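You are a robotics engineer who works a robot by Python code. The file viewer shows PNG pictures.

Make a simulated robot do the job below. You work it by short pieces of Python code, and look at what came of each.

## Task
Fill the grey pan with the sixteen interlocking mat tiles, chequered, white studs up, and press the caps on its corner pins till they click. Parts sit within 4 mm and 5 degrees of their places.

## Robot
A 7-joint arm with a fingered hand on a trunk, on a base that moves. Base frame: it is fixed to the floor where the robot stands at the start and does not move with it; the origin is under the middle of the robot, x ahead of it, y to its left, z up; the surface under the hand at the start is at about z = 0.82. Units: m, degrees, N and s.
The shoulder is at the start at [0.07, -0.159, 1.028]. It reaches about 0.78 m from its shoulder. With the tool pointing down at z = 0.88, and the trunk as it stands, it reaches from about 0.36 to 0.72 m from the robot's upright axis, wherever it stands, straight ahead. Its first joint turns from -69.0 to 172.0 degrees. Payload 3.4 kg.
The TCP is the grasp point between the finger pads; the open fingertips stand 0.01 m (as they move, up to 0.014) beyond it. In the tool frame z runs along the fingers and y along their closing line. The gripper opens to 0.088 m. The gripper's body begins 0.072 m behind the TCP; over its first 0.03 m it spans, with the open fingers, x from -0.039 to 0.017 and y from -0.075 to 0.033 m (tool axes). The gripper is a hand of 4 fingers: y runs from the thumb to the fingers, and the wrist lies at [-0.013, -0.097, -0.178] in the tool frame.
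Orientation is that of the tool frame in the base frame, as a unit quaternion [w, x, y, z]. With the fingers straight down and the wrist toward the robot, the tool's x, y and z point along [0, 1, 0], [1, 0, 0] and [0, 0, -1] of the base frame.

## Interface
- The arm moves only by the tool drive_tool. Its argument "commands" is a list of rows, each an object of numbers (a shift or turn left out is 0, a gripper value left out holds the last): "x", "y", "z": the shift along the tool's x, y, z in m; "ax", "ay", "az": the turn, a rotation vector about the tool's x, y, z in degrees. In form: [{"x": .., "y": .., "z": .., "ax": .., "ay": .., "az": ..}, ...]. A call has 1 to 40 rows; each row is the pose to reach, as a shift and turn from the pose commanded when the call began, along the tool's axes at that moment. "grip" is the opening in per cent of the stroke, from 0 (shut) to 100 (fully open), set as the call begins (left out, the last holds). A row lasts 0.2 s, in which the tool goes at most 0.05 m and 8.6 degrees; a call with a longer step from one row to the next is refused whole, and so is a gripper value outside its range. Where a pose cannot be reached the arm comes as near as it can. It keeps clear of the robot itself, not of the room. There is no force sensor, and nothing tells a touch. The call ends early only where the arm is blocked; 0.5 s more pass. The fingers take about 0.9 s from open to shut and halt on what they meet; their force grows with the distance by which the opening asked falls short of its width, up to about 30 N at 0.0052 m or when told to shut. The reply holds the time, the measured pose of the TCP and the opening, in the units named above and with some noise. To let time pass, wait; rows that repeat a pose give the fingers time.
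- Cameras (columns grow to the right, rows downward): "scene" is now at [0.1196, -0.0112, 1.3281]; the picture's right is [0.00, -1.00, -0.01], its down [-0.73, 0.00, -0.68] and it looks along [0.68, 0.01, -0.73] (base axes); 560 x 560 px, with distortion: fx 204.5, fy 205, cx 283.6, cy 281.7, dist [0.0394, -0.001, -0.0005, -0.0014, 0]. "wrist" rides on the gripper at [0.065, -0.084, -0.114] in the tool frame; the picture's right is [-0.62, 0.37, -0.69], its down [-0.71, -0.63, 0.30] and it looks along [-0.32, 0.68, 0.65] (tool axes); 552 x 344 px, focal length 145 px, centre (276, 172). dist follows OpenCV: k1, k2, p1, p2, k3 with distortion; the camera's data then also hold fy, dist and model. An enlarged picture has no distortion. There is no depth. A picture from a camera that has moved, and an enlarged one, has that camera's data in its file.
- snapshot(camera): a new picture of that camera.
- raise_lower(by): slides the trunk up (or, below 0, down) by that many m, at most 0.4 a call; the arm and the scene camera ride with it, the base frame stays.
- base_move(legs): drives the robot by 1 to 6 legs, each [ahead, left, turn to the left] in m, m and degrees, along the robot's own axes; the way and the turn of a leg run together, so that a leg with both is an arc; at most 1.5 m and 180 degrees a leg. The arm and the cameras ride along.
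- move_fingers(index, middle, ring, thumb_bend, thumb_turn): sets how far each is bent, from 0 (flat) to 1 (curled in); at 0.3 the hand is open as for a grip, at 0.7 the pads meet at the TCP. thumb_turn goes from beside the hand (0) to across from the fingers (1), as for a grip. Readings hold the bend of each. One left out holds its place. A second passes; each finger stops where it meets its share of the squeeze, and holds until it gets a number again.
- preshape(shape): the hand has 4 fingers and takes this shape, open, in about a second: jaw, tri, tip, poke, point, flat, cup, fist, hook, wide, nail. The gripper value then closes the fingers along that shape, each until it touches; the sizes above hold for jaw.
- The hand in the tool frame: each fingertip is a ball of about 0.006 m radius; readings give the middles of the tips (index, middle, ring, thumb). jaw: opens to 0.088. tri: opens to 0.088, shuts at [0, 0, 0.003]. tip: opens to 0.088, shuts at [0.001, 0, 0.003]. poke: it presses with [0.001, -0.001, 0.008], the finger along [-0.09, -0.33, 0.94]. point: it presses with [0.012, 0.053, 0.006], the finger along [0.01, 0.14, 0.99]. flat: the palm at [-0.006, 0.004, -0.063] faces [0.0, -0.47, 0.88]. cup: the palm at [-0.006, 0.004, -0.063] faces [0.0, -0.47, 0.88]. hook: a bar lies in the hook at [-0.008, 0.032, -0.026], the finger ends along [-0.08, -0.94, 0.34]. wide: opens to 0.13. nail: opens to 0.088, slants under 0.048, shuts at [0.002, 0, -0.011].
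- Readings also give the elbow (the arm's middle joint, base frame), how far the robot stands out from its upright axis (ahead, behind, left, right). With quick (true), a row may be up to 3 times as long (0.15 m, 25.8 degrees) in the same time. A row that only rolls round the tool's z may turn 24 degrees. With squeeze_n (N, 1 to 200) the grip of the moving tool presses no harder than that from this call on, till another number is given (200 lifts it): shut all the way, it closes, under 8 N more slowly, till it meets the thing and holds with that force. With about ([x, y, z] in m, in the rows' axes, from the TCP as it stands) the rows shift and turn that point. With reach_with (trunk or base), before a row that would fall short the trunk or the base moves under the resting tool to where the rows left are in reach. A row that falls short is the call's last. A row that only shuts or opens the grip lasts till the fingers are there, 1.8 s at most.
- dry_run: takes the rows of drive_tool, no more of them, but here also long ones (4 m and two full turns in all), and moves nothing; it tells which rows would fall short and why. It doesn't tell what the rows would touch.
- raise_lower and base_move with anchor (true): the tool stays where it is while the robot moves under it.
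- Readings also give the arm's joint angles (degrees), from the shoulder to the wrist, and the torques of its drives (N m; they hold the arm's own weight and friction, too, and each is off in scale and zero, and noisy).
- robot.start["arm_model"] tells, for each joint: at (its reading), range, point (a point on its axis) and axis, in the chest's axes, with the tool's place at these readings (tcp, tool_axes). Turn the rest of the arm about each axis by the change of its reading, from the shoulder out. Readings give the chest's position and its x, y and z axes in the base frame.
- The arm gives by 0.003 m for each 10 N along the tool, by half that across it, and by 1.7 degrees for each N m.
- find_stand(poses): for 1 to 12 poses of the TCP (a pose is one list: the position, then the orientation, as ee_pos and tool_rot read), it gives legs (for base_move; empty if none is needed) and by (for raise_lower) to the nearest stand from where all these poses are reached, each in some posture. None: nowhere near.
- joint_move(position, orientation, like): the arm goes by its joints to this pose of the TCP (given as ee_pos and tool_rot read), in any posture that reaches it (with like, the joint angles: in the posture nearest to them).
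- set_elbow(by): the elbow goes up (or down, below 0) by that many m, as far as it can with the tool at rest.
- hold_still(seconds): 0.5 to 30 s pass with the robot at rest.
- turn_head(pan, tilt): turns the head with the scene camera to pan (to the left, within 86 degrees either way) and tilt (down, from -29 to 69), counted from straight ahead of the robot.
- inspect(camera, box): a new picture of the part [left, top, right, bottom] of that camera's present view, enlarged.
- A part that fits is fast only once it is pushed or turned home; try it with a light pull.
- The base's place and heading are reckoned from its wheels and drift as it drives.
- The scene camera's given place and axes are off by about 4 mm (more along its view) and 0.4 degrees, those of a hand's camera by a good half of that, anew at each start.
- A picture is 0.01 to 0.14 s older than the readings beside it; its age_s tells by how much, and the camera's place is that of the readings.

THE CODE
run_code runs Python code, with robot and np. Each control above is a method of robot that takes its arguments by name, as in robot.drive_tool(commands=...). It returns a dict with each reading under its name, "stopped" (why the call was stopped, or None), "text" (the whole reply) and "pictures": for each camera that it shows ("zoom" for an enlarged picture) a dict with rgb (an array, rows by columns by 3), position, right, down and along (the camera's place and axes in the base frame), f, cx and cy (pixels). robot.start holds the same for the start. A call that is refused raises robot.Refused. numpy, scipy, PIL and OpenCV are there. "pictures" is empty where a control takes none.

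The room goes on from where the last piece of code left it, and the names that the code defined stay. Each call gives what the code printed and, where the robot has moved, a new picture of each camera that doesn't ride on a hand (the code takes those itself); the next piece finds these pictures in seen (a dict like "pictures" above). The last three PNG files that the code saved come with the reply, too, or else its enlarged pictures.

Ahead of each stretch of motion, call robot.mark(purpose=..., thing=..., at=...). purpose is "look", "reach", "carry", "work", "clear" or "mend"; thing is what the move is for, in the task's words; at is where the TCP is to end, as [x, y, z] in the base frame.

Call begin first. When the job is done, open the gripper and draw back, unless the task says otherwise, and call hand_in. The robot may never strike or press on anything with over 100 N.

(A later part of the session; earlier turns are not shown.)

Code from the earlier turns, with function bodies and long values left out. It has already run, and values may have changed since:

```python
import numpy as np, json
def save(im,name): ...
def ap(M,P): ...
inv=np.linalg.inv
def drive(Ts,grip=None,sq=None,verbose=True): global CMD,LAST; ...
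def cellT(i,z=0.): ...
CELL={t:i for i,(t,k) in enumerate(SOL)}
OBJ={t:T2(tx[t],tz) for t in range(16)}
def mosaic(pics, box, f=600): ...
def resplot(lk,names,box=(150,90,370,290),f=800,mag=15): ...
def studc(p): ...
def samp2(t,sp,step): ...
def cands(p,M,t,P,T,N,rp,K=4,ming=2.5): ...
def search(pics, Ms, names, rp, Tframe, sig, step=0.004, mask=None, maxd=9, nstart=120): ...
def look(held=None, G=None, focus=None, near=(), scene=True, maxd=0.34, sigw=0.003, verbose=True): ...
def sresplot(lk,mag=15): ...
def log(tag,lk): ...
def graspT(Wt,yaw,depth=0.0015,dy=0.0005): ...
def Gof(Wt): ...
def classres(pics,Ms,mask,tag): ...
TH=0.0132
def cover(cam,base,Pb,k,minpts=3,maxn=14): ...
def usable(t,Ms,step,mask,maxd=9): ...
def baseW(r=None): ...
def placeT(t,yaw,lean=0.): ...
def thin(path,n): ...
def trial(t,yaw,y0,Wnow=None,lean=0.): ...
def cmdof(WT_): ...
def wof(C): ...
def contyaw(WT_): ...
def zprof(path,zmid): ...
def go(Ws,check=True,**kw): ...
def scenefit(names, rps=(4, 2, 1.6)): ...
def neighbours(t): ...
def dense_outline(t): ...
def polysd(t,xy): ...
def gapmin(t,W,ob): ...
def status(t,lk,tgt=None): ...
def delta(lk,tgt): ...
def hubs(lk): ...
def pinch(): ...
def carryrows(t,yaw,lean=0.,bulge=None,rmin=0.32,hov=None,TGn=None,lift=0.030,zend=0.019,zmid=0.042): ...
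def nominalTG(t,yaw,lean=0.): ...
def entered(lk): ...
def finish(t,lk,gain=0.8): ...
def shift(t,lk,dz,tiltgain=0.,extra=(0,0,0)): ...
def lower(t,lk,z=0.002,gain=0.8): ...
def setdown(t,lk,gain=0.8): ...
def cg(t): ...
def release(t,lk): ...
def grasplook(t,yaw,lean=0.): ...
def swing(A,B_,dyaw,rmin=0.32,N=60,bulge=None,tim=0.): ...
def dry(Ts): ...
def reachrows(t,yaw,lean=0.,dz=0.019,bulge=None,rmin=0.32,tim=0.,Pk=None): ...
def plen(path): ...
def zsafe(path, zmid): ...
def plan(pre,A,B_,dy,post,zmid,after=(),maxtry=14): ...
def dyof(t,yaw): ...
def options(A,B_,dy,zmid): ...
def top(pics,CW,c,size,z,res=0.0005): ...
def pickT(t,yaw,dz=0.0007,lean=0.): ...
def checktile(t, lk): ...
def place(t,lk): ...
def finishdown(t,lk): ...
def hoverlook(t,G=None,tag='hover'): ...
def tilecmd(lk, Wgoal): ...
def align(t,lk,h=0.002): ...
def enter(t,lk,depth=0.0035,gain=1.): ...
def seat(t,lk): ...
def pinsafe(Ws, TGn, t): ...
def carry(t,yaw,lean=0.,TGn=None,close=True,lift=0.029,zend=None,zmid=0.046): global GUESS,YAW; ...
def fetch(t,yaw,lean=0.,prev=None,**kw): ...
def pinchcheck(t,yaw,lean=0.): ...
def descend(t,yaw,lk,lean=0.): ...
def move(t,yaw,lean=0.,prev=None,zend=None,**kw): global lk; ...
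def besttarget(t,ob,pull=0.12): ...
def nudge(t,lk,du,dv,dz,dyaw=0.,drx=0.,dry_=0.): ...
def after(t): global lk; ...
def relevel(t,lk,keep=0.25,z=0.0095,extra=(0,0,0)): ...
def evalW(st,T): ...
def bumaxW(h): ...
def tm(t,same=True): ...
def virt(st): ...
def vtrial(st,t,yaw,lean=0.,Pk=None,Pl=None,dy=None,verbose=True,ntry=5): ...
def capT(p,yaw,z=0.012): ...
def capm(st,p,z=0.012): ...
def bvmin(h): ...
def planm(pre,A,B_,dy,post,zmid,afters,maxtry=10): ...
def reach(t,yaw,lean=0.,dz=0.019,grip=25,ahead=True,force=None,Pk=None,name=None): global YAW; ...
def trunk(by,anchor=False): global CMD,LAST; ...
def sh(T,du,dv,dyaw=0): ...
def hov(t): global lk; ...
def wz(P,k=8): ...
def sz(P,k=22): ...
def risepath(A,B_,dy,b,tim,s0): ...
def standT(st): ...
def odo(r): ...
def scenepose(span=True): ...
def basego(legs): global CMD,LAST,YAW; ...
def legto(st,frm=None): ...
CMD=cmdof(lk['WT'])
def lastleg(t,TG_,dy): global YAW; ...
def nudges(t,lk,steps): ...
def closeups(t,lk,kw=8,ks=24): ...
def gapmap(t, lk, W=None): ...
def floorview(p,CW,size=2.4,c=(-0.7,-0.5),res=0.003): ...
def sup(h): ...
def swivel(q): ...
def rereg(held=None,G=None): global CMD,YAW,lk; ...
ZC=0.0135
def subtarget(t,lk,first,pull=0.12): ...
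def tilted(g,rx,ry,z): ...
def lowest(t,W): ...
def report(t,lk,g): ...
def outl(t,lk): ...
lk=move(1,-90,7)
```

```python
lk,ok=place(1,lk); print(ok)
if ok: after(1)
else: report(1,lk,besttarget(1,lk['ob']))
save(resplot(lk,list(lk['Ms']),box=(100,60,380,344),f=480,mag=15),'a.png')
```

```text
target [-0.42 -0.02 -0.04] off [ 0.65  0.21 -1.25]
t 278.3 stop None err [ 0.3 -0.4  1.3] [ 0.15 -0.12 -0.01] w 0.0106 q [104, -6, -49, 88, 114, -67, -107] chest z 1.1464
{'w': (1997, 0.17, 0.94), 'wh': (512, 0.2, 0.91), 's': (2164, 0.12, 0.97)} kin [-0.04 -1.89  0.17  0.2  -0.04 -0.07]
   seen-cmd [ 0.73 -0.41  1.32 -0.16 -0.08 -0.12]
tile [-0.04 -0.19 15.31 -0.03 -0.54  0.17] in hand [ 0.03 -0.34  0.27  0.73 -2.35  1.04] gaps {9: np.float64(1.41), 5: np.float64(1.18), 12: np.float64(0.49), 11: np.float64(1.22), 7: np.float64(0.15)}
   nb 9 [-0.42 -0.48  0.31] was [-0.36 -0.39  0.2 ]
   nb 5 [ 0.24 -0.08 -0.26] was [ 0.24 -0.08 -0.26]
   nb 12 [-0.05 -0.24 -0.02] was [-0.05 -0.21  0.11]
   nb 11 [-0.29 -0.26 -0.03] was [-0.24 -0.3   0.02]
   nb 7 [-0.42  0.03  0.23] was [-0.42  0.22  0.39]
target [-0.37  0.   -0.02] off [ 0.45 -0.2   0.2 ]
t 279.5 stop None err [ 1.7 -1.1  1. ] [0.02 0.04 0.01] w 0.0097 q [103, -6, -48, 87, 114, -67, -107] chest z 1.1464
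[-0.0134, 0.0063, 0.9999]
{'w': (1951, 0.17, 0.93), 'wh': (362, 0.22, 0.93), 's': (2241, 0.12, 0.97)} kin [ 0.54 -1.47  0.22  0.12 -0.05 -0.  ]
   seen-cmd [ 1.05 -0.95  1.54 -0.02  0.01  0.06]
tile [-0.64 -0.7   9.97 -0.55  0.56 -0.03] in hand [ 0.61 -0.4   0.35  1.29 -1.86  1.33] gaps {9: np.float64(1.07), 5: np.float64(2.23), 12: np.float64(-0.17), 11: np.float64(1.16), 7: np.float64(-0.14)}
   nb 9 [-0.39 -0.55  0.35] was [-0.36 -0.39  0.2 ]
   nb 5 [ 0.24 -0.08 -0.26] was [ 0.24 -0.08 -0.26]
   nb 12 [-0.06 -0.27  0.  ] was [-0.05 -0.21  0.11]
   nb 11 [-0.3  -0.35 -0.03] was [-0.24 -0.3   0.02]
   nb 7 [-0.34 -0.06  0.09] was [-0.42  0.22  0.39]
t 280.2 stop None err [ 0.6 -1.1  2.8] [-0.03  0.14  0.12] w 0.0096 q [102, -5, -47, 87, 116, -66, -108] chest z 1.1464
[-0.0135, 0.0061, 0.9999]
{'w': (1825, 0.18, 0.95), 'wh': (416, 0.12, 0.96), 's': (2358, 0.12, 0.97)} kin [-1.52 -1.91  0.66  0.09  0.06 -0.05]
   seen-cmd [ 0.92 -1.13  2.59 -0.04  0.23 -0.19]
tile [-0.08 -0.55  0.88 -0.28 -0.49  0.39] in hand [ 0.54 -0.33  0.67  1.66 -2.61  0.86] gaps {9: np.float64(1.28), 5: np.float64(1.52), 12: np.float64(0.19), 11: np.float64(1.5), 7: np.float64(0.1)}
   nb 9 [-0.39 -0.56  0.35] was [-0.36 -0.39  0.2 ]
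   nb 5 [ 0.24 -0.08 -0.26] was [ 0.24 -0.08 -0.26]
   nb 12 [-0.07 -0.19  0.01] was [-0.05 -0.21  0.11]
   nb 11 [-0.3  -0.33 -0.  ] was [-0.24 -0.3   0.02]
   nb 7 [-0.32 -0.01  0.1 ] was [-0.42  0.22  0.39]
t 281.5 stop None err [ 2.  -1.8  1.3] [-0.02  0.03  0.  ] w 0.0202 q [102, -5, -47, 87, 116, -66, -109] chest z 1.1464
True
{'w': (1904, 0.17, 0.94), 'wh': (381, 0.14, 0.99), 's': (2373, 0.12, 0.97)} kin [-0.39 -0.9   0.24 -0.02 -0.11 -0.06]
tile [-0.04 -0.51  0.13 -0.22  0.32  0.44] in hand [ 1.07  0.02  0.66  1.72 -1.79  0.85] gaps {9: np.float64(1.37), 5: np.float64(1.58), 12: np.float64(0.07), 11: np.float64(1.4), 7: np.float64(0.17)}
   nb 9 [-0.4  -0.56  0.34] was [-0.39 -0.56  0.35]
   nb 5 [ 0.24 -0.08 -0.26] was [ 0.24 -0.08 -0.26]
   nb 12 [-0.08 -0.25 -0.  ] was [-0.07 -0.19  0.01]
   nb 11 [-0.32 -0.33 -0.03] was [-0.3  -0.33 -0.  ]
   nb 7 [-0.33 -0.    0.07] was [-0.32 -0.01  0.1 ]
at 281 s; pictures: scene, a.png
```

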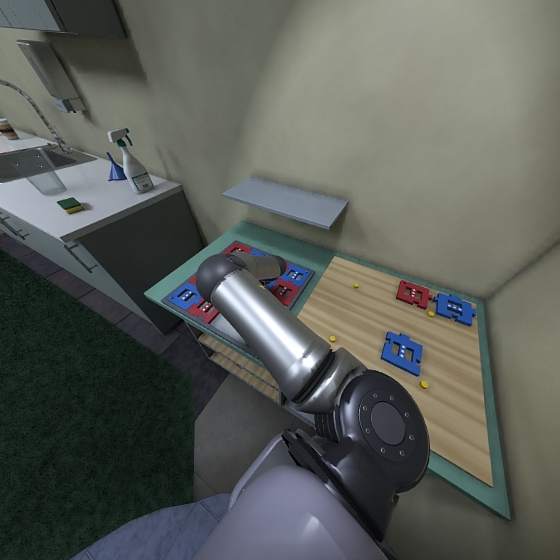

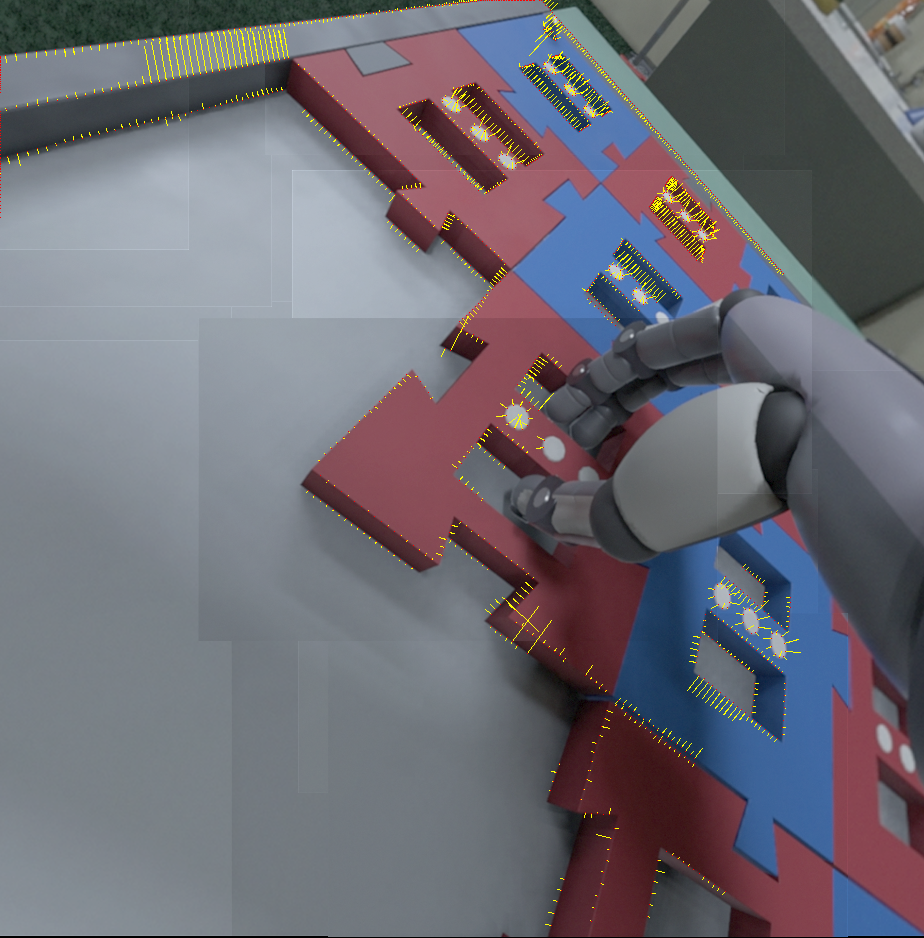

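```python
YAW=contyaw(wof(CMD)); st=baseW()+(0.12,)
for l in (0,-4,-6): print(l,evalW(st,pickT(3,0,lean=l)),evalW(st,placeT(3,0,l)))
print(evalW(st,pickT(1,-90,lean=7)))
o,_,_=scenefit([1]); OBJ.update(o)
lk=move(3,0,-4)
```

```text
0 (np.float64(16.25103473909073), (np.float64(-10.0), array([ 51., 103.,  28.,  41.,  52., -31., -63.]))) (np.float64(22.292200753610416), (np.float64(50.0), array([ 148.,   68.,   -7.,  114., -127.,  -11.,   50.])))
-4 (np.float64(22.086711076117815), (np.float64(-10.0), array([ 40., 103.,  40.,  45.,  51., -27., -65.]))) (np.float64(22.570017136926566), (np.float64(50.0), array([ 147.,   67.,   -6.,  116., -141.,  -16.,   63.])))
-6 (np.float64(24.850701643672537), (np.float64(-10.0), array([ 35., 103.,  45.,  47.,  51., -24., -66.]))) (np.float64(21.816842753303433), (np.float64(70.0), array([ 148.,   84.,    3.,  118., -129.,  -30.,   36.])))
(np.float64(9.402033891328765), (np.float64(-10.0), array([ 99.,  60., -18.,  35., -31., -66., 120.])))
path bulge -0.03 timing 0 rows 21 clear [0.124 0.065 0.069]
t 286.2 stop None err [-1.2 -0.4  0.5] [-0.72 -0.18  0.02] w 0.0203 q [98, 85, -61, 40, 94, -42, -66] chest z 1.146
{'w': (839, 0.21, 0.9)} kin [-0.58 -1.08  0.42  0.04 -0.07  0.03]
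   seen-cmd [-0.64 -0.42  0.06  0.02 -0.65 -0.12]
hover error [-1.14  0.58 -0.34  0.02 -0.65 -0.12]
tile 3 [-0.   -0.01  0.03] (462, 0.11, 1.0) 352
t 288.0 stop None err [ 0.3 -1.8  1.3] [-1.12 -0.41  0.34] w 0.0203 q [102, 89, -53, 36, 81, -37, -64] chest z 1.146
[-0.0132, 0.0044, 0.9999]
t 289.2 stop None err [ 1.3 -0.4  0. ] [-1.11 -0.25  0.34] w 0.0087 q [102, 89, -53, 36, 81, -37, -64] chest z 1.1459
[[0.0066, 0.0109, 0.0037], [-0.0078, 0.0109, 0.0031], [-0.0213, -0.0057, -0.0495], [-0.0002, -0.0118, 0.0033]] [-0.0129, 0.0044, 0.9999]
{'w': (346, 0.24, 0.82), 'wh': (600, 0.11, 0.99)} kin [-1.37 -0.37 -0.28  0.01 -0.04 -0.02]
in hand after pinch [ 0.56 -0.08  0.1   0.4   0.35 -0.82]
path bulge 0 timing 0 rows 20 clear [0.139 0.064 0.068]
over pins 0.0142
t 294.4 stop None err [-1.  -1.3  0.7] [-0.26  0.02  0.07] w 0.0084 q [114, -8, -44, 116, 125, -62, -138] chest z 1.146
[[0.0077, 0.0095, 0.003], [-0.0078, 0.0109, 0.0031], [-0.0203, -0.0047, -0.055], [-0.0007, -0.0111, 0.0017]] [-0.0136, 0.0062, 0.9999]
{'w': (2241, 0.17, 0.92), 'wh': (435, 0.23, 0.9), 's': (783, 0.1, 0.99)} kin [-0.37 -1.36  0.1   0.14 -0.03 -0.06]
   seen-cmd [ 0.35 -1.04  0.58  0.19 -0.06 -0.23]
tile [ 0.27  0.16 17.48 -1.65  0.38  2.13] in hand [-0.39  0.19  0.42  1.67  0.44 -2.49] gaps {'pan': np.float64(-1.29), 9: np.float64(-2.04), 7: np.float64(2.12), 1: np.float64(-1.63)}
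   nb 9 [-0.66 -0.52  0.32] was [-0.39 -0.56  0.35]
   nb 7 [-0.32 -0.01  0.1 ] was [-0.32 -0.01  0.1 ]
   nb 1 [-0.11 -0.21  0.36] was [-0.04 -0.51  0.44]
target [-0.33 -0.1   0.04] off [ 0.52 -0.12  2.09] {'pan': np.float64(0.38), 9: np.float64(0.13), 7: np.float64(1.07), 1: np.float64(0.2)}
at 294 s; pictures: scene, a.png
```

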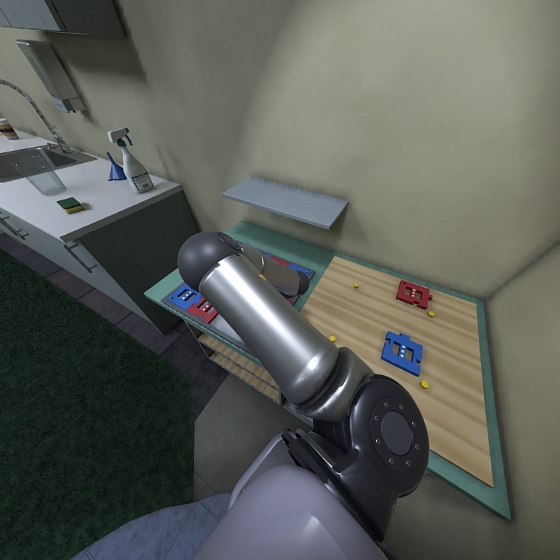

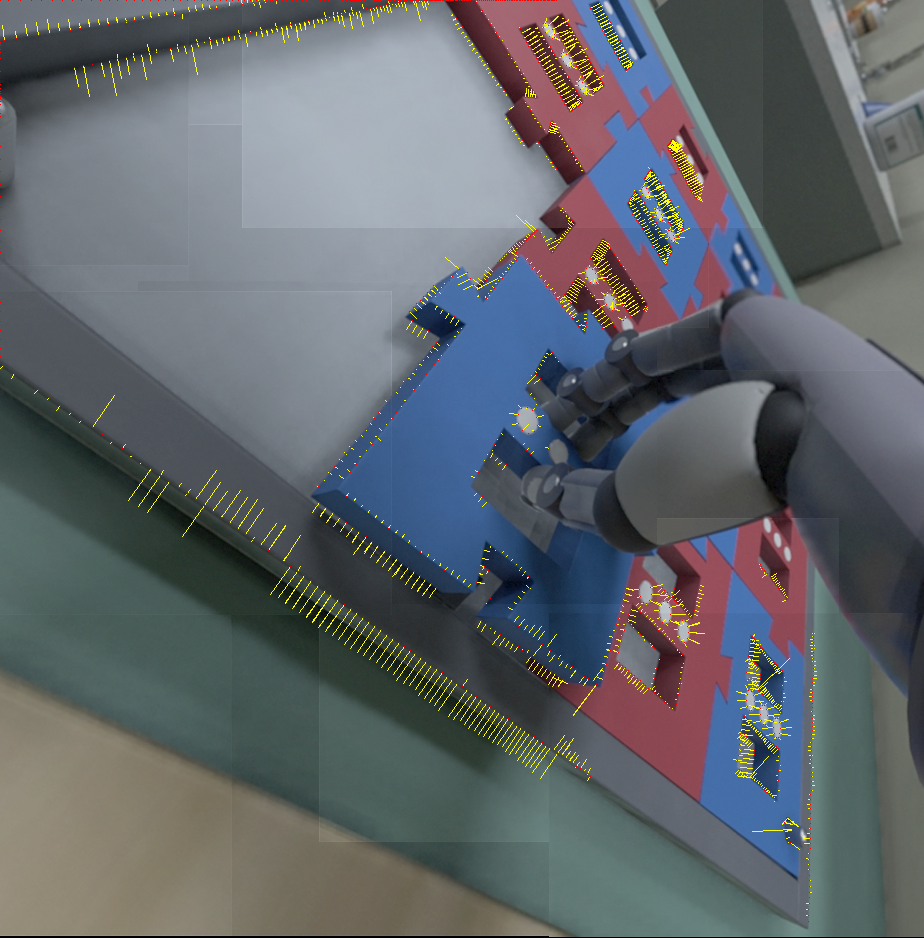

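```python
TILT=(1.3,0.5); g=besttarget(3,lk['ob']); z=ZC+0.0015-lowest(3,tilted(g,*TILT,TH))
r=drive([tilecmd(lk,tilted(g,*TILT,z))]); lk=hoverlook(3,lk['G'],'align'); report(3,lk,besttarget(3,lk['ob']))
def corners(t,lk):
    O=dense_outline(t); P=ap(lk['W'],np.c_[O,np.full(len(O),-TH)]); c=cellT(CELL[t])[:3,3]
    d1=np.diff(np.vstack([O[-1:],O,O[:1]]),axis=0); d1/=np.linalg.norm(d1,axis=1)[:,None]; cor=np.where((d1[1:]*d1[:-1]).sum(1)<0.9)[0]
    G_=np.array([polysd(s,ap(inv(lk['ob'][s]),P)[:,:2])*1000 for s in ['pan']+neighbours(t)]); nm=['pan']+neighbours(t)
    for a,b in zip(cor,np.r_[cor[1:],cor[0]+len(O)]):
        idx=np.arange(a,b+1)%len(O); mid=idx[1:-1] if len(idx)>2 else idx; g_=G_[:,mid]; k=np.unravel_index(g_.argmin(),g_.shape)
        if g_.min()<0.6: print(np.round((P[idx[0]]-c)*1000,1),'->',np.round((P[idx[-1]]-c)*1000,1),'gap',round(g_.min(),2),nm[k[0]])
corners(3,lk)
```

```text
t 295.0 stop None err [0.4 0.5 0. ] [-0.03  0.01  0.14] w 0.0084 q [114, -7, -43, 118, 129, -63, -140] chest z 1.146
{'w': (2527, 0.21, 0.92), 'wh': (532, 0.16, 0.95), 's': (767, 0.11, 0.98)} kin [-0.67 -2.54  0.26  0.02 -0.16 -0.07]
   seen-cmd [ 0.62 -0.06  0.5   0.03  0.03 -0.25]
tile [ 0.08  0.71 16.4   1.35  0.42  0.09] in hand [-0.41  0.33  0.5   1.44  0.28 -2.55] gaps {'pan': np.float64(0.27), 9: np.float64(-0.96), 7: np.float64(0.55), 1: np.float64(-0.63)}
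   nb 9 [-0.72 -0.53  0.33] was [-0.39 -0.56  0.35]
   nb 7 [-0.32 -0.01  0.1 ] was [-0.32 -0.01  0.1 ]
   nb 1 [-0.11 -0.13  0.31] was [-0.04 -0.51  0.44]
entered False off [0.36 1.12 0.04] lowest 1.7
   9 26 ([61.6, 29.7, 3.4], np.float64(-0.96)) [49.6, 46.5, 3.9] [49.7, -36.3, 2.0]
   1 25 ([-45.4, 50.6, 4.7], np.float64(-0.61)) [-45.4, 50.6, 4.7] [49.6, 50.7, 4.0]
[-49.7  50.6   4.7] -> [-10.6  50.6   4.5] gap -0.61 1
[-14.7  62.6   4.8] -> [14.5 62.7  4.6] gap -0.48 1
[10.4 50.7  4.3] -> [49.6 50.7  4. ] gap -0.39 1
[49.6 50.7  4. ] -> [49.6 25.6  3.4] gap -0.21 9
[49.6 25.6  3.4] -> [61.6 29.7  3.4] gap -0.86 9
[61.6 29.7  3.4] -> [61.6  0.6  2.7] gap -0.12 9
[49.6  4.6  2.9] -> [ 49.7 -48.5   1.7] gap -0.01 9
[  6.5 -48.6   2. ] -> [ 10.5 -36.6   2.2] gap 0.35 pan
[-10.4 -36.6   2.4] -> [ -6.4 -48.6   2.1] gap 0.26 pan
at 295 s; pictures: scene, 3685_zoom.png, 3686_zoom.png, 3687_zoom.png
```

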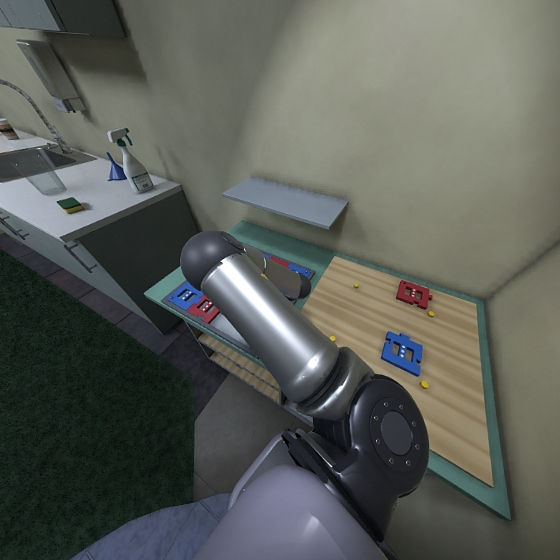

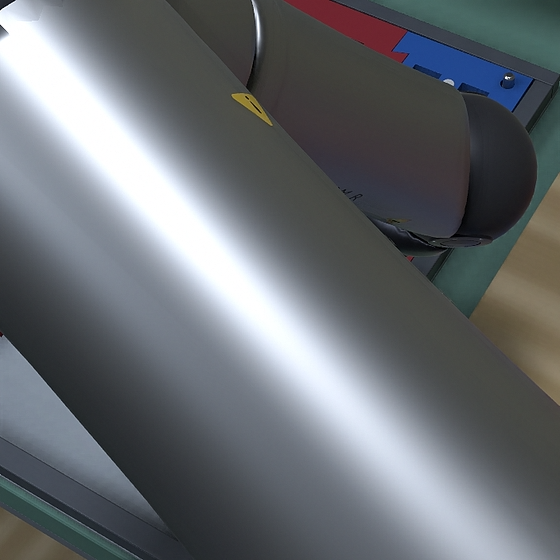

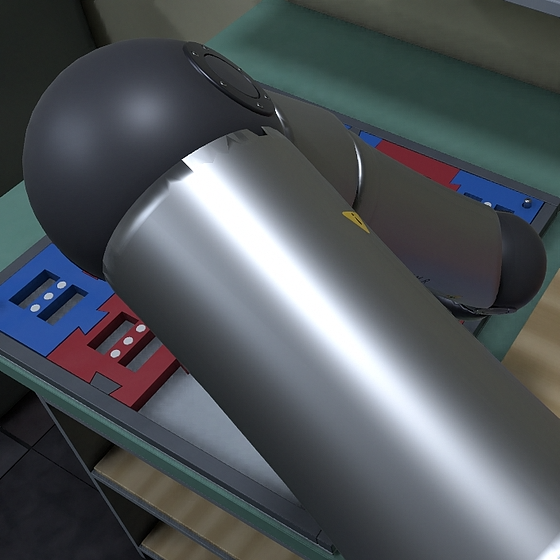

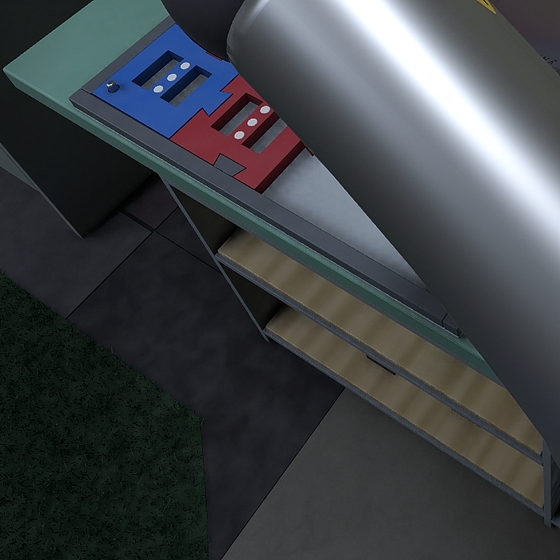

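```python
def tenter(t,lk,g,TILT,zend=0.0105):
    z0=lk['W'][2,3]; zc=ZC-lowest(t,tilted(g,*TILT,TH))
    r=drive([tilecmd(lk,tilted(g,*TILT,max(z0-0.0005,zc+0.001))),tilecmd(lk,tilted(g,*TILT,zc+0.0003)),tilecmd(lk,tilted(g,TILT[0]*0.8,TILT[1]*0.8,zend))]); print(r['chest axes'][2])
    lk=hoverlook(t,lk['G'],'enter'); print('entered',entered(lk),'off',np.round(delta(lk,besttarget(t,lk['ob'])),2)); corners(t,lk); return lk
g=besttarget(3,lk['ob']); g[1,3]-=0.00015
lk=tenter(3,lk,g,TILT)
save(resplot(lk,list(lk['Ms']),box=(100,60,380,344),f=480,mag=15),'a.png')
```

```text
t 296.1 stop None err [-0.1 -1.1  1.6] [0.39 0.06 0.2 ] w 0.0084 q [113, -6, -42, 117, 129, -63, -140] chest z 1.146
[-0.0136, 0.0062, 0.9999]
{'w': (2235, 0.19, 0.91), 'wh': (427, 0.12, 0.99), 's': (974, 0.11, 0.97)} kin [-0.46 -0.8  -0.19  0.13 -0.05 -0.11]
   seen-cmd [ 0.68 -0.49  0.71 -0.3   0.09 -0.3 ]
tile [-0.15 -0.56 10.7   0.53  0.16 -0.05] in hand [-0.37  0.26  0.47  1.54 -0.07 -2.54] gaps {'pan': np.float64(0.28), 9: np.float64(-0.25), 7: np.float64(1.24), 1: np.float64(0.27)}
   nb 9 [-0.73 -0.53  0.44] was [-0.39 -0.56  0.35]
   nb 7 [-0.32 -0.01  0.1 ] was [-0.32 -0.01  0.1 ]
   nb 1 [-0.08 -0.12  0.34] was [-0.04 -0.51  0.44]
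entered True off [ 0.21 -0.34 -0.09]
[-10.6  49.2  -2. ] -> [-14.7  61.2  -1.9] gap 0.28 1
[49.5 49.2 -2.2] -> [49.5 24.  -2.4] gap -0.22 9
[49.5 24.  -2.4] -> [61.5 28.1 -2.4] gap 0.53 9
[61.5 28.1 -2.4] -> [61.5 -1.  -2.7] gap -0.04 9
[49.5  3.  -2.6] -> [ 49.4 -50.1  -3.1] gap 0.17 9
[ 49.4 -50.1  -3.1] -> [  6.2 -50.1  -3. ] gap 0.28 pan
[  6.2 -50.1  -3. ] -> [ 10.3 -38.1  -2.9] gap 0.57 pan
[ 10.3 -38.1  -2.9] -> [-10.7 -38.1  -2.8] gap 0.31 pan
[ -6.7 -50.1  -2.9] -> [-49.9 -50.   -2.8] gap 0.33 pan
at 296 s; pictures: scene, a.png
```

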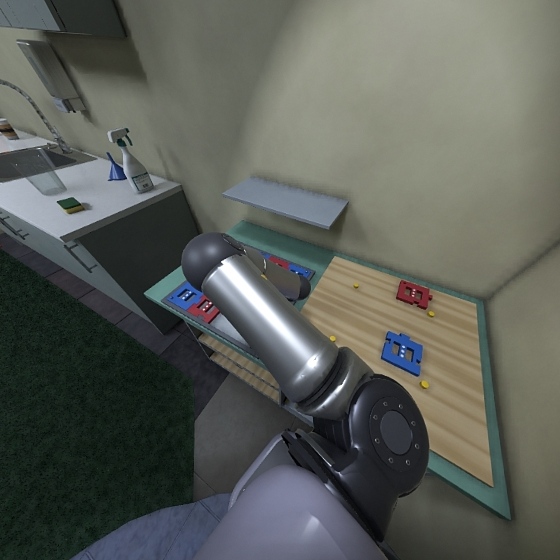

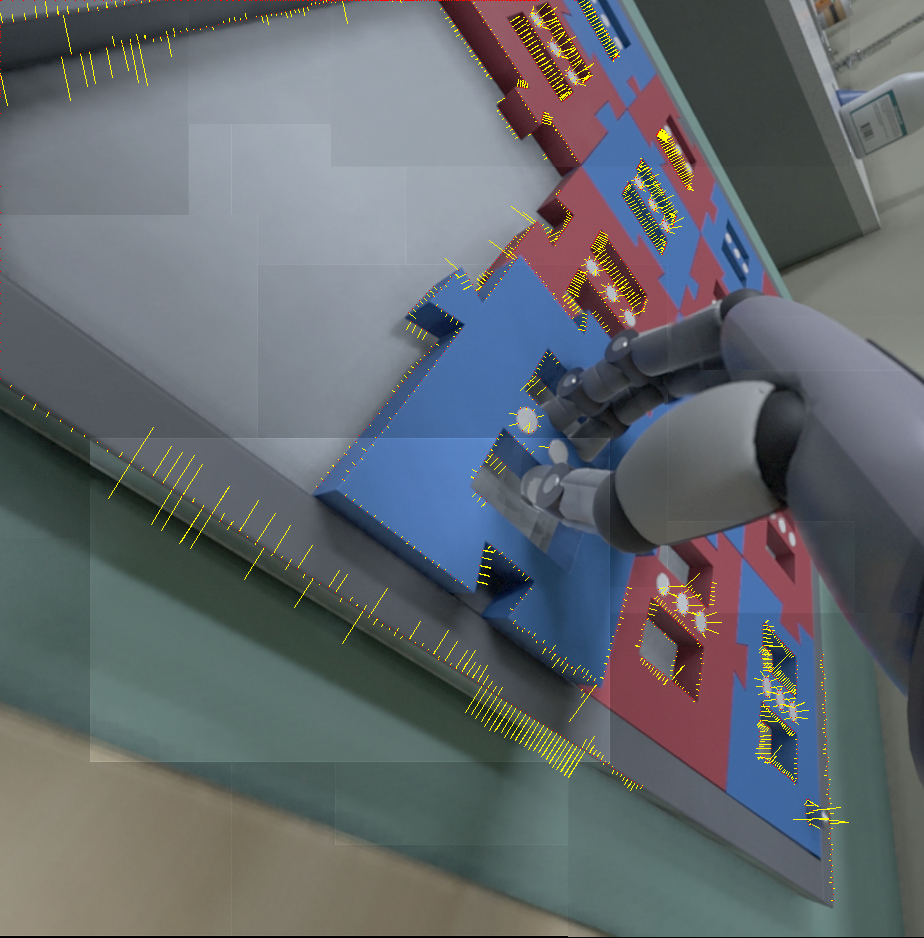

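```python
lk,ok=finishdown(3,lk)
if ok: after(3)
YAW=contyaw(wof(CMD)); st=baseW()+(0.12,)
for y,l in ((90,0),(90,5),(-90,0)): print(y,l,evalW(st,pickT(10,y,lean=l)),evalW(st,placeT(10,y,l))); vtrial(st,10,y,l)
```

```text
t 296.8 stop None err [1.7 0.4 1.9] [ 0.05 -0.17 -0.19] w 0.0084 q [111, -6, -42, 116, 130, -62, -141] chest z 1.146
[-0.0134, 0.0061, 0.9999]
{'w': (2196, 0.2, 0.89), 'wh': (326, 0.07, 0.99), 's': (913, 0.11, 0.98)} kin [-0.28 -1.37  0.37  0.04 -0.11 -0.01]
   seen-cmd [ 1.19 -0.48  1.02 -0.18 -0.15  0.04]
tile [-0.7  -0.39  0.63  0.41 -0.44 -0.31] in hand [ 0.7  -0.16  0.15  1.06 -0.32 -1.76] gaps {'pan': np.float64(-0.05), 9: np.float64(0.34), 7: np.float64(1.42), 1: np.float64(0.21)}
   nb 9 [-0.65 -0.45  0.05] was [-0.39 -0.56  0.35]
   nb 7 [-0.32 -0.01  0.1 ] was [-0.32 -0.01  0.1 ]
   nb 1 [-0.12 -0.18  0.33] was [-0.04 -0.51  0.44]
t 298.3 stop None err [1.5 0.  1.5] [ 0.05 -0.17 -0.19] w 0.0212 q [111, -6, -42, 116, 130, -62, -141] chest z 1.146
{'w': (2203, 0.2, 0.89), 'wh': (326, 0.09, 0.99), 's': (1132, 0.11, 0.98)} kin [-0.39 -1.4   0.25  0.05 -0.12 -0.02]
tile [-0.69 -0.32  0.15 -0.13 -0.32 -0.33] in hand [ 0.53  0.33  0.15  1.63 -0.23 -1.78] gaps {'pan': np.float64(-0.07), 9: np.float64(0.33), 7: np.float64(1.47), 1: np.float64(0.23)}
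   nb 9 [-0.68 -0.45  0.03] was [-0.65 -0.45  0.05]
   nb 7 [-0.32 -0.01  0.1 ] was [-0.32 -0.01  0.1 ]
   nb 1 [-0.15 -0.12  0.32] was [-0.12 -0.18  0.33]
90 0 (np.float64(16.482655920672045), (np.float64(0.0), array([  24.,  128.,   60.,  101.,   39.,  -53., -156.]))) (np.float64(34.01400232028277), (np.float64(70.0), array([  99.,   62.,   54.,  109., -130.,  -34.,   56.])))
10 90 ok 0.06 0
90 5 (np.float64(20.592136071250806), (np.float64(0.0), array([  24.,  126.,   61.,   98.,   35.,  -57., -148.]))) (np.float64(36.547735637065855), (np.float64(60.0), array([ 111.,   58.,   38.,  107., -125.,  -23.,   61.])))
10 90 ok 0.03 0
-90 0 (np.float64(12.44420164039144), (np.float64(60.0), array([  69.,  133.,   71.,  123., -113.,  -88.,  160.]))) (np.float64(7.129195222007695), (np.float64(-10.0), array([100.,  -5.,  -9.,  48.,   0., -89., 165.])))
10 -90 ok 0.03 0
at 298 s; pictures: scene, 3746_zoom.png, 3747_zoom.png, 3748_zoom.png
```

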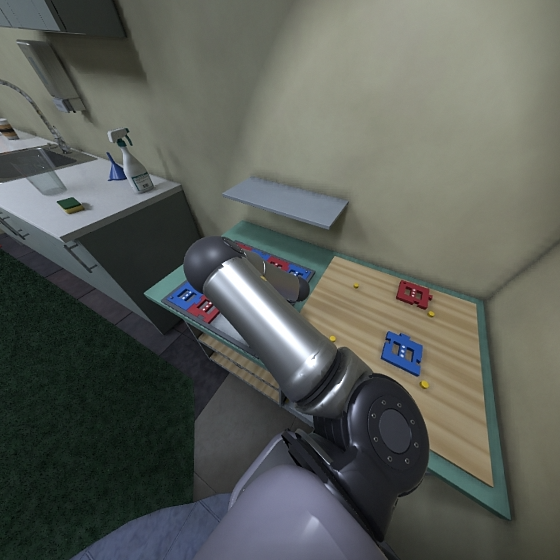

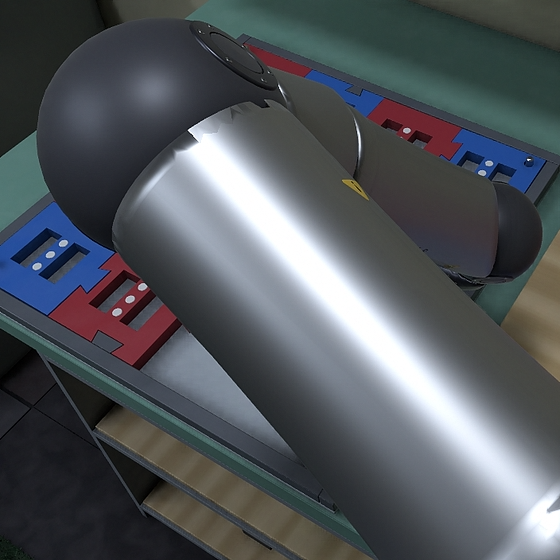

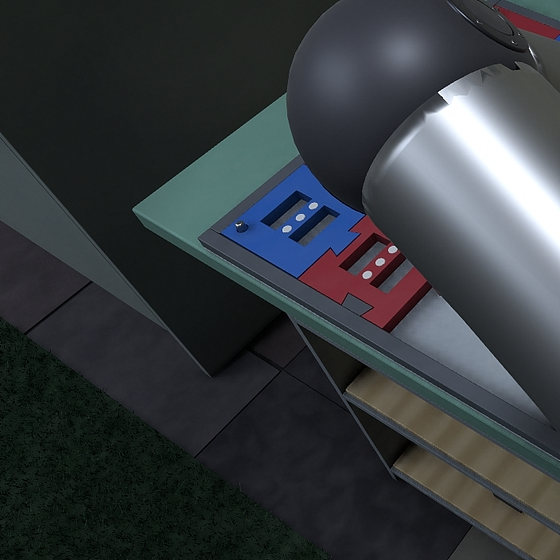

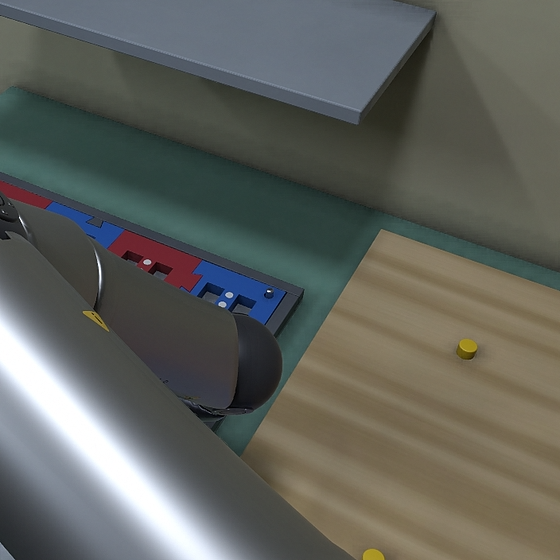

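```python
lk=move(10,90,3,prev=[3,1])
```

```text
path bulge 0.03 timing 0 rows 15 clear [0.185 0.315 0.106]
t 302.7 stop None err [ 0.8 -0.9 -0.2] [-0.06 -0.01 -0.06] w 0.0212 q [113, 62, -79, 96, 84, -96, -170] chest z 1.1465
3 (2, 3) [-0.54 -0.33 -0.24] (297, 0.09, 1.0)
1 (2, 2) [ 0.03 -0.24  0.36] (305, 0.16, 1.0)
{'w': (261, 0.23, 0.95)} kin [-0.51 -2.74  0.4   0.2  -0.26 -0.06]
   seen-cmd [ 0.45 -0.9  -0.17  0.18 -0.12  0.03]
hover error [-0.05  0.1  -0.57  0.18 -0.12  0.03]
tile 10 [ 0.04 -0.01  0.01] (241, 0.2, 0.93) 257
t 303.8 stop None err [ 1.5 -0.2  1.4] [-0.24 -0.14 -0.11] w 0.0212 q [113, 64, -76, 95, 84, -93, -170] chest z 1.1466
[-0.0135, 0.0048, 0.9999]
t 305.3 stop None err [ 1.5 -1.3  1.4] [-0.24 -0.14 -0.11] w 0.0102 q [113, 64, -76, 95, 84, -93, -170] chest z 1.1465
[[0.0081, 0.0102, 0.0043], [-0.0059, 0.0116, 0.0029], [-0.0216, -0.0058, -0.051], [-0.0003, -0.0125, 0.003]] [-0.013, 0.0048, 0.9999]
{'w': (60, 0.03, 1.0), 'wh': (173, 0.19, 0.94)} kin [ 0.57  0.15  1.15  0.06 -0.01 -0.02]
in hand after pinch [ 0.52 -0.36  0.54  0.02 -0.06  0.  ]
path bulge 0.06 timing 0 rows 18 clear [0.181 0.314 0.106]
over pins 0.0141
t 310.1 stop None err [ 0.1 -1.3  0.3] [-0.05 -0.07 -0.18] w 0.0101 q [124, -6, -21, 108, 120, -38, -128] chest z 1.1461
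[[0.0081, 0.0102, 0.0043], [-0.0076, 0.0114, 0.0039], [-0.0215, -0.0029, -0.056], [-0.0003, -0.0125, 0.003]] [-0.0137, 0.0064, 0.9999]
{'w': (881, 0.14, 0.98), 'wh': (359, 0.36, 0.87), 's': (1298, 0.11, 0.98), 'sh': (595, 0.16, 0.97)} kin [-0.29 -1.41  0.66  0.21 -0.17 -0.06]
   seen-cmd [ 0.5  -0.83  0.22  0.04 -0.03  0.07]
tile [ 0.81 -0.03 17.4  -1.31 -0.75  1.72] in hand [-0.81 -0.2   0.08  1.44 -0.72 -1.58] gaps {'pan': np.float64(0.27), 12: np.float64(1.15), 11: np.float64(-0.78), 1: np.float64(-1.34), 3: np.float64(2.04)}
   nb 12 [-0.07 -0.19  0.01] was [-0.07 -0.19  0.01]
   nb 11 [-0.09 -0.46  0.01] was [-0.3  -0.33 -0.  ]
   nb 1 [ 0.06 -0.38  0.52] was [ 0.03 -0.24  0.36]
   nb 3 [-0.61 -0.37 -0.17] was [-0.54 -0.33 -0.24]
target [-0.14 -0.55 -0.04] off [1.14 0.22 1.77] {'pan': np.float64(0.57), 12: np.float64(1.32), 11: np.float64(0.57), 1: np.float64(0.42), 3: np.float64(0.53)}
at 310 s; pictures: scene, a.png
```

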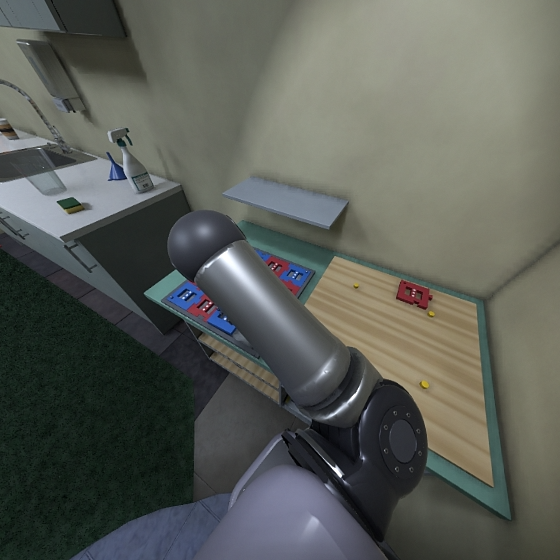

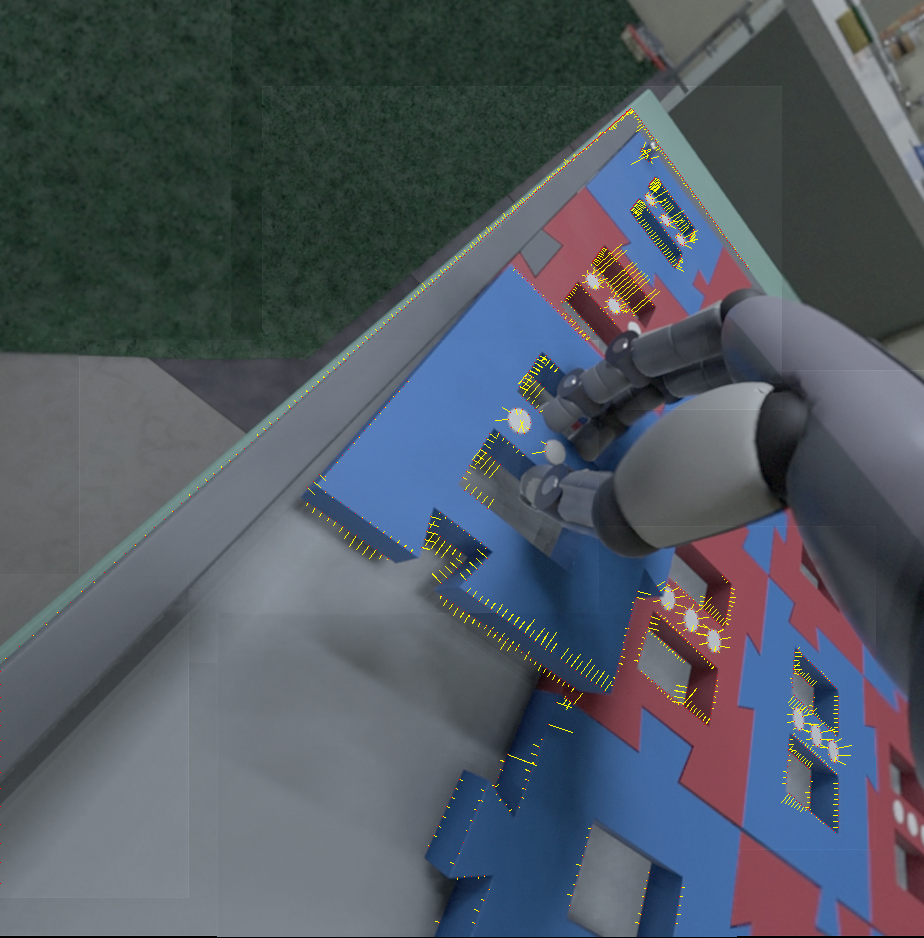

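```python
lk,ok=place(10,lk); print(ok)
if ok: after(10)
else: report(10,lk,besttarget(10,lk['ob'])); corners(10,lk)
save(resplot(lk,list(lk['Ms']),box=(100,60,380,344),f=480,mag=15),'a.png')
```

```text
target [-0.14 -0.55 -0.04] off [1.14 0.22 1.77]
t 310.8 stop None err [ 0.1 -1.5  0.8] [-0.02 -0.06 -0.18] w 0.0101 q [124, -6, -21, 109, 124, -40, -130] chest z 1.1461
{'w': (861, 0.14, 0.97), 'wh': (355, 0.35, 0.86), 's': (1320, 0.11, 0.98), 'sh': (596, 0.14, 0.97)} kin [ 0.63 -1.35  1.02  0.11 -0.12 -0.07]
   seen-cmd [ 1.05 -1.21  0.22  0.11 -0.01  0.06]
tile [ 0.41 -0.97 15.28  0.    0.03  0.  ] in hand [-0.81 -0.24 -0.    1.51 -0.7  -1.63] gaps {'pan': np.float64(1.15), 12: np.float64(1.49), 11: np.float64(0.05), 1: np.float64(-0.06), 3: np.float64(-0.12)}
   nb 12 [-0.07 -0.19  0.01] was [-0.07 -0.19  0.01]
   nb 11 [-0.09 -0.45  0.04] was [-0.3  -0.33 -0.  ]
   nb 1 [ 0.   -0.37  0.42] was [ 0.03 -0.24  0.36]
   nb 3 [-0.7  -0.34 -0.21] was [-0.54 -0.33 -0.24]
target [-0.14 -0.43 -0.05] off [ 0.54 -0.54  0.06]
t 311.9 stop None err [ 0.5 -2.7  1.4] [-0.09  0.09 -0.24] w 0.0099 q [123, -6, -21, 109, 124, -40, -131] chest z 1.1461
[-0.014, 0.0062, 0.9999]
{'w': (840, 0.17, 0.96), 'wh': (320, 0.33, 0.89), 's': (1336, 0.11, 0.98), 'sh': (397, 0.13, 0.95)} kin [ 0.58 -1.4   0.98  0.12 -0.12  0.  ]
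   seen-cmd [ 1.13 -0.7   1.07  0.14 -0.03  0.16]
tile [ 0.17 -0.13 10.47  0.78 -3.55  0.19] in hand [-0.8  -0.29  0.08  0.75 -4.24 -1.88] gaps {'pan': np.float64(1.59), 12: np.float64(0.3), 11: np.float64(-0.09), 1: np.float64(-0.62), 3: np.float64(1.03)}
   nb 12 [-0.07 -0.19  0.01] was [-0.07 -0.19  0.01]
   nb 11 [-0.09 -0.41  0.03] was [-0.3  -0.33 -0.  ]
   nb 1 [-0.02 -0.35  0.54] was [ 0.03 -0.24  0.36]
   nb 3 [-0.67 -0.31 -0.2 ] was [-0.54 -0.33 -0.24]
NOT ENTERED
False
entered False off [1.17 0.54 0.22] lowest -6.5
   1 28 ([50.4, 45.5, 1.0], np.float64(-0.47)) [50.4, 45.5, 1.0] [50.7, -49.4, -0.3]
   11 5 ([5.7, 41.7, -1.8], np.float64(-0.03)) [8.3, 49.7, -1.6] [46.2, 49.8, 0.8]
[50.4 49.8  1. ] -> [50.5 10.7  0.5] gap -0.47 1
[50.5 10.7  0.5] -> [62.5 14.8  1.3] gap 0.05 1
[62.5 14.8  1.3] -> [ 62.6 -14.3   0.9] gap -0.25 1
[ 50.6 -10.3   0.2] -> [ 50.7 -49.4  -0.3] gap -0.13 1
[-48.8  49.5  -5.1] -> [ 8.3 49.7 -1.6] gap 0.23 11
[ 8.3 49.7 -1.6] -> [ 4.4 37.7 -2. ] gap -0.03 11
[ 4.4 37.7 -2. ] -> [25.3 37.8 -0.7] gap 0.19 11
[21.2 49.8 -0.8] -> [50.4 49.8  1. ] gap 0.13 11
at 312 s; pictures: scene, a.png
```

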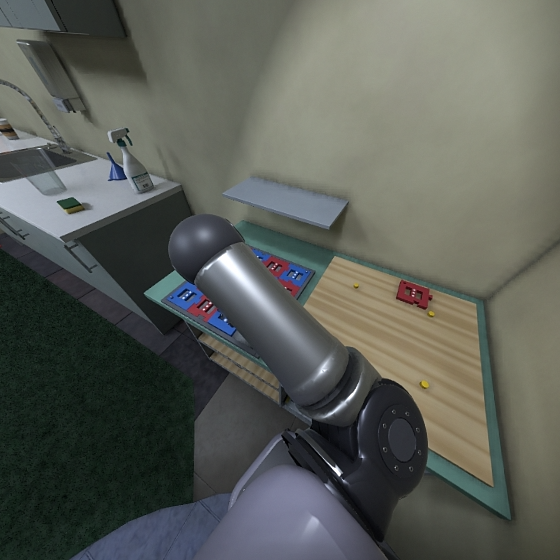

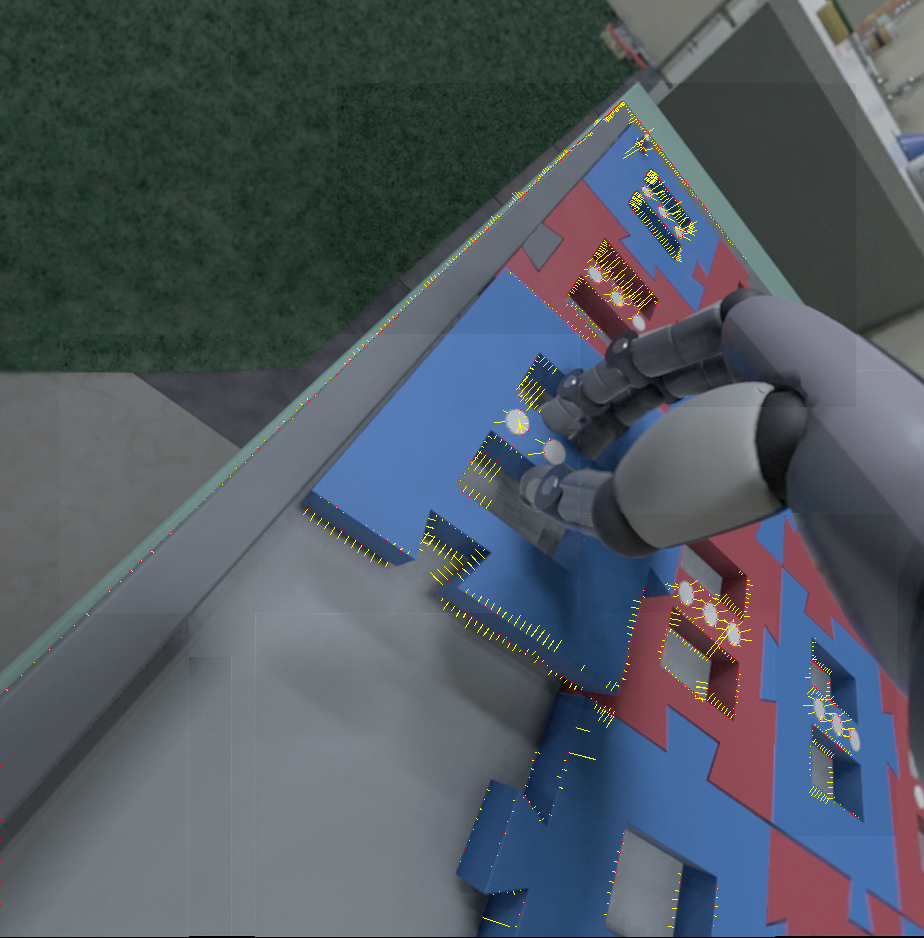

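```python
lk=nudges(10,lk,[(-0.9,-0.4,0.2),(-1.6,-0.7,0,0,0,0.5),(-1.8,-0.8,-1.2,0,-0.2,1.5)]); corners(10,lk)
if entered(lk):
    lk,ok=finishdown(10,lk)
    if ok: after(10)
save(resplot(lk,list(lk['Ms']),box=(100,60,380,344),f=480,mag=15),'a.png')
```

```text
t 312.9 stop None err [ 1.  -0.7  1.4] [ 0.1  -0.06 -0.15] w 0.0099 q [123, -5, -20, 108, 122, -40, -129] chest z 1.1461
[-0.0134, 0.0063, 0.9999]
{'w': (813, 0.16, 0.96), 'wh': (394, 0.27, 0.9), 's': (1373, 0.1, 0.98), 'sh': (389, 0.17, 0.95)} kin [ 0.38 -1.12 -0.31  0.11 -0.06 -0.04]
   seen-cmd [ 1.66 -0.4   0.75 -0.   -0.09  0.11]
tile [-0.73 -0.64  8.97  0.68 -5.32  0.48] in hand [-1.17 -0.28  0.02  0.49 -7.43 -2.26] gaps {'pan': np.float64(0.85), 12: np.float64(0.8), 11: np.float64(0.35), 1: np.float64(0.13), 3: np.float64(0.73)}
   nb 12 [-0.07 -0.19  0.01] was [-0.07 -0.19  0.01]
   nb 11 [-0.11 -0.35  0.02] was [-0.3  -0.33 -0.  ]
   nb 1 [-0.01 -0.3   0.53] was [ 0.03 -0.24  0.36]
   nb 3 [-0.63 -0.29 -0.2 ] was [-0.54 -0.33 -0.24]
entered False off [0.68 0.   0.5 ]
[49.5 49.6  1. ] -> [49.8 10.4  0.6] gap 0.4 1
[49.8 10.4  0.6] -> [61.7 14.6  1.7] gap 0.11 1
[61.7 14.6  1.7] -> [ 62.  -14.6   1.4] gap 0.45 1
[ 50.  -10.6   0.3] -> [ 50.4 -49.7  -0.1] gap 0.41 1
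[ 7.6 49.2 -2.9] -> [ 3.7 37.2 -3.4] gap 0.44 11
[20.4 49.3 -1.7] -> [49.5 49.6  1. ] gap 0.49 11
at 313 s; pictures: scene, a.png
```

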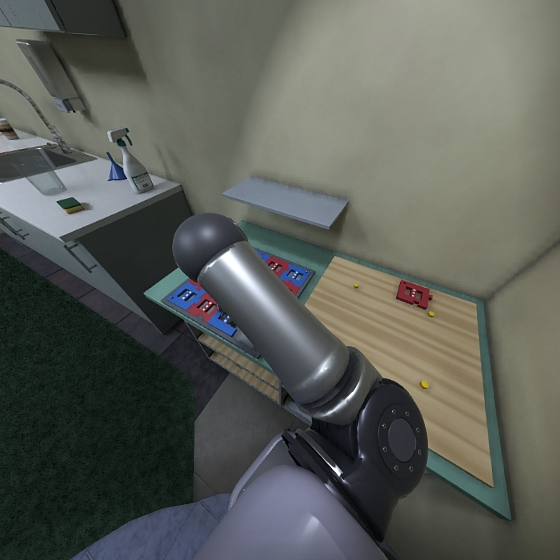

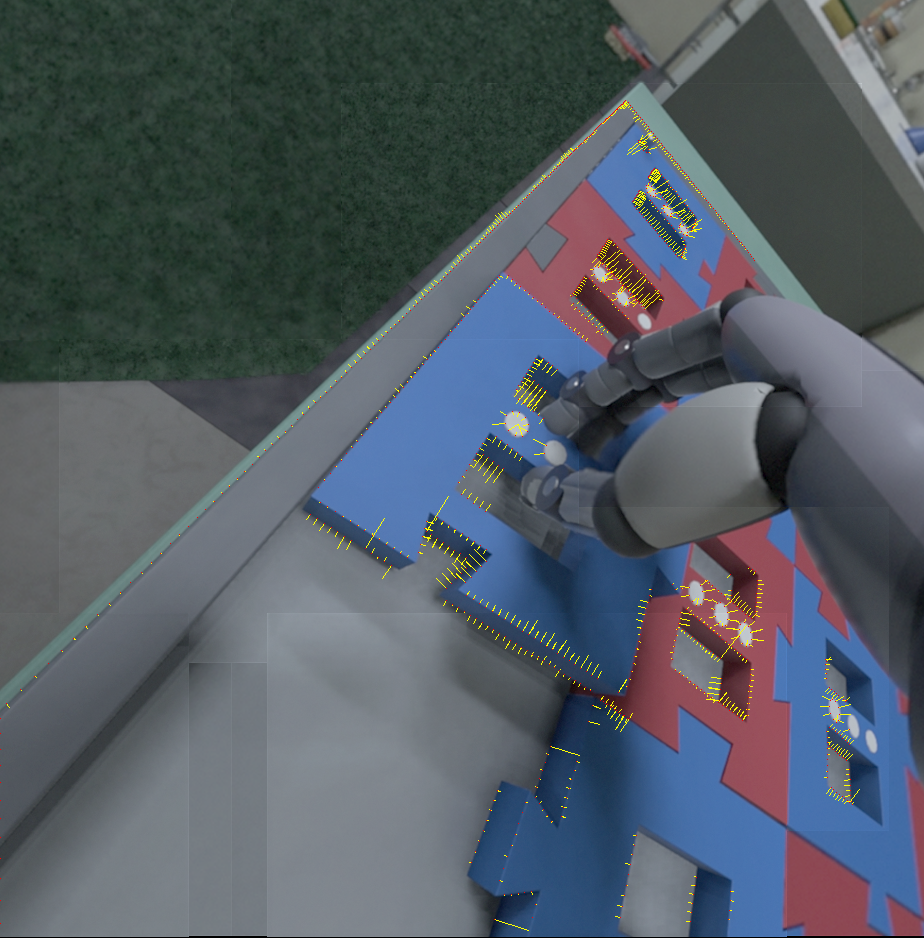

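```python
lk=nudges(10,lk,[(0,-0.7,0.2,-0.4),(0,-1.3,0.2,-0.8)]); corners(10,lk)
save(resplot(lk,list(lk['Ms']),box=(100,60,380,344),f=480,mag=15),'a.png')
```

```text
t 313.8 stop None err [ 0.7 -0.7  0.7] [ 0.23 -0.18  0.2 ] w 0.01 q [123, -6, -20, 109, 124, -40, -130] chest z 1.1461
[-0.0136, 0.0067, 0.9999]
{'w': (809, 0.15, 0.96), 'wh': (338, 0.36, 0.89), 's': (1372, 0.11, 0.97), 'sh': (404, 0.13, 0.96)} kin [-1.14 -1.54 -0.2   0.16 -0.16  0.04]
   seen-cmd [ 1.53  0.09  0.47 -0.06 -0.27 -0.2 ]
tile [-0.7  -1.21  8.78 -0.22 -3.58  0.16] in hand [-1.32 -0.05  0.12  1.38 -5.51 -2.97] gaps {'pan': np.float64(0.72), 12: np.float64(1.75), 11: np.float64(0.31), 1: np.float64(0.23), 3: np.float64(-0.05)}
   nb 12 [-0.07 -0.19  0.01] was [-0.07 -0.19  0.01]
   nb 11 [-0.1  -0.35  0.05] was [-0.3  -0.33 -0.  ]
   nb 1 [-0.03 -0.41  0.54] was [ 0.03 -0.24  0.36]
   nb 3 [-0.68 -0.28 -0.23] was [-0.54 -0.33 -0.24]
entered True off [ 0.32 -0.76  0.21]
[49.5 48.5 -1.5] -> [49.6  9.4 -1.3] gap 0.34 1
[ 61.7 -15.6  -0.5] -> [ 49.7 -11.6  -1.3] gap 0.38 1
[ 7.5 48.4 -4.1] -> [ 3.5 36.4 -4.3] gap 0.32 11
[24.4 36.5 -3. ] -> [20.4 48.4 -3.3] gap 0.38 11
at 314 s; pictures: scene, a.png
```

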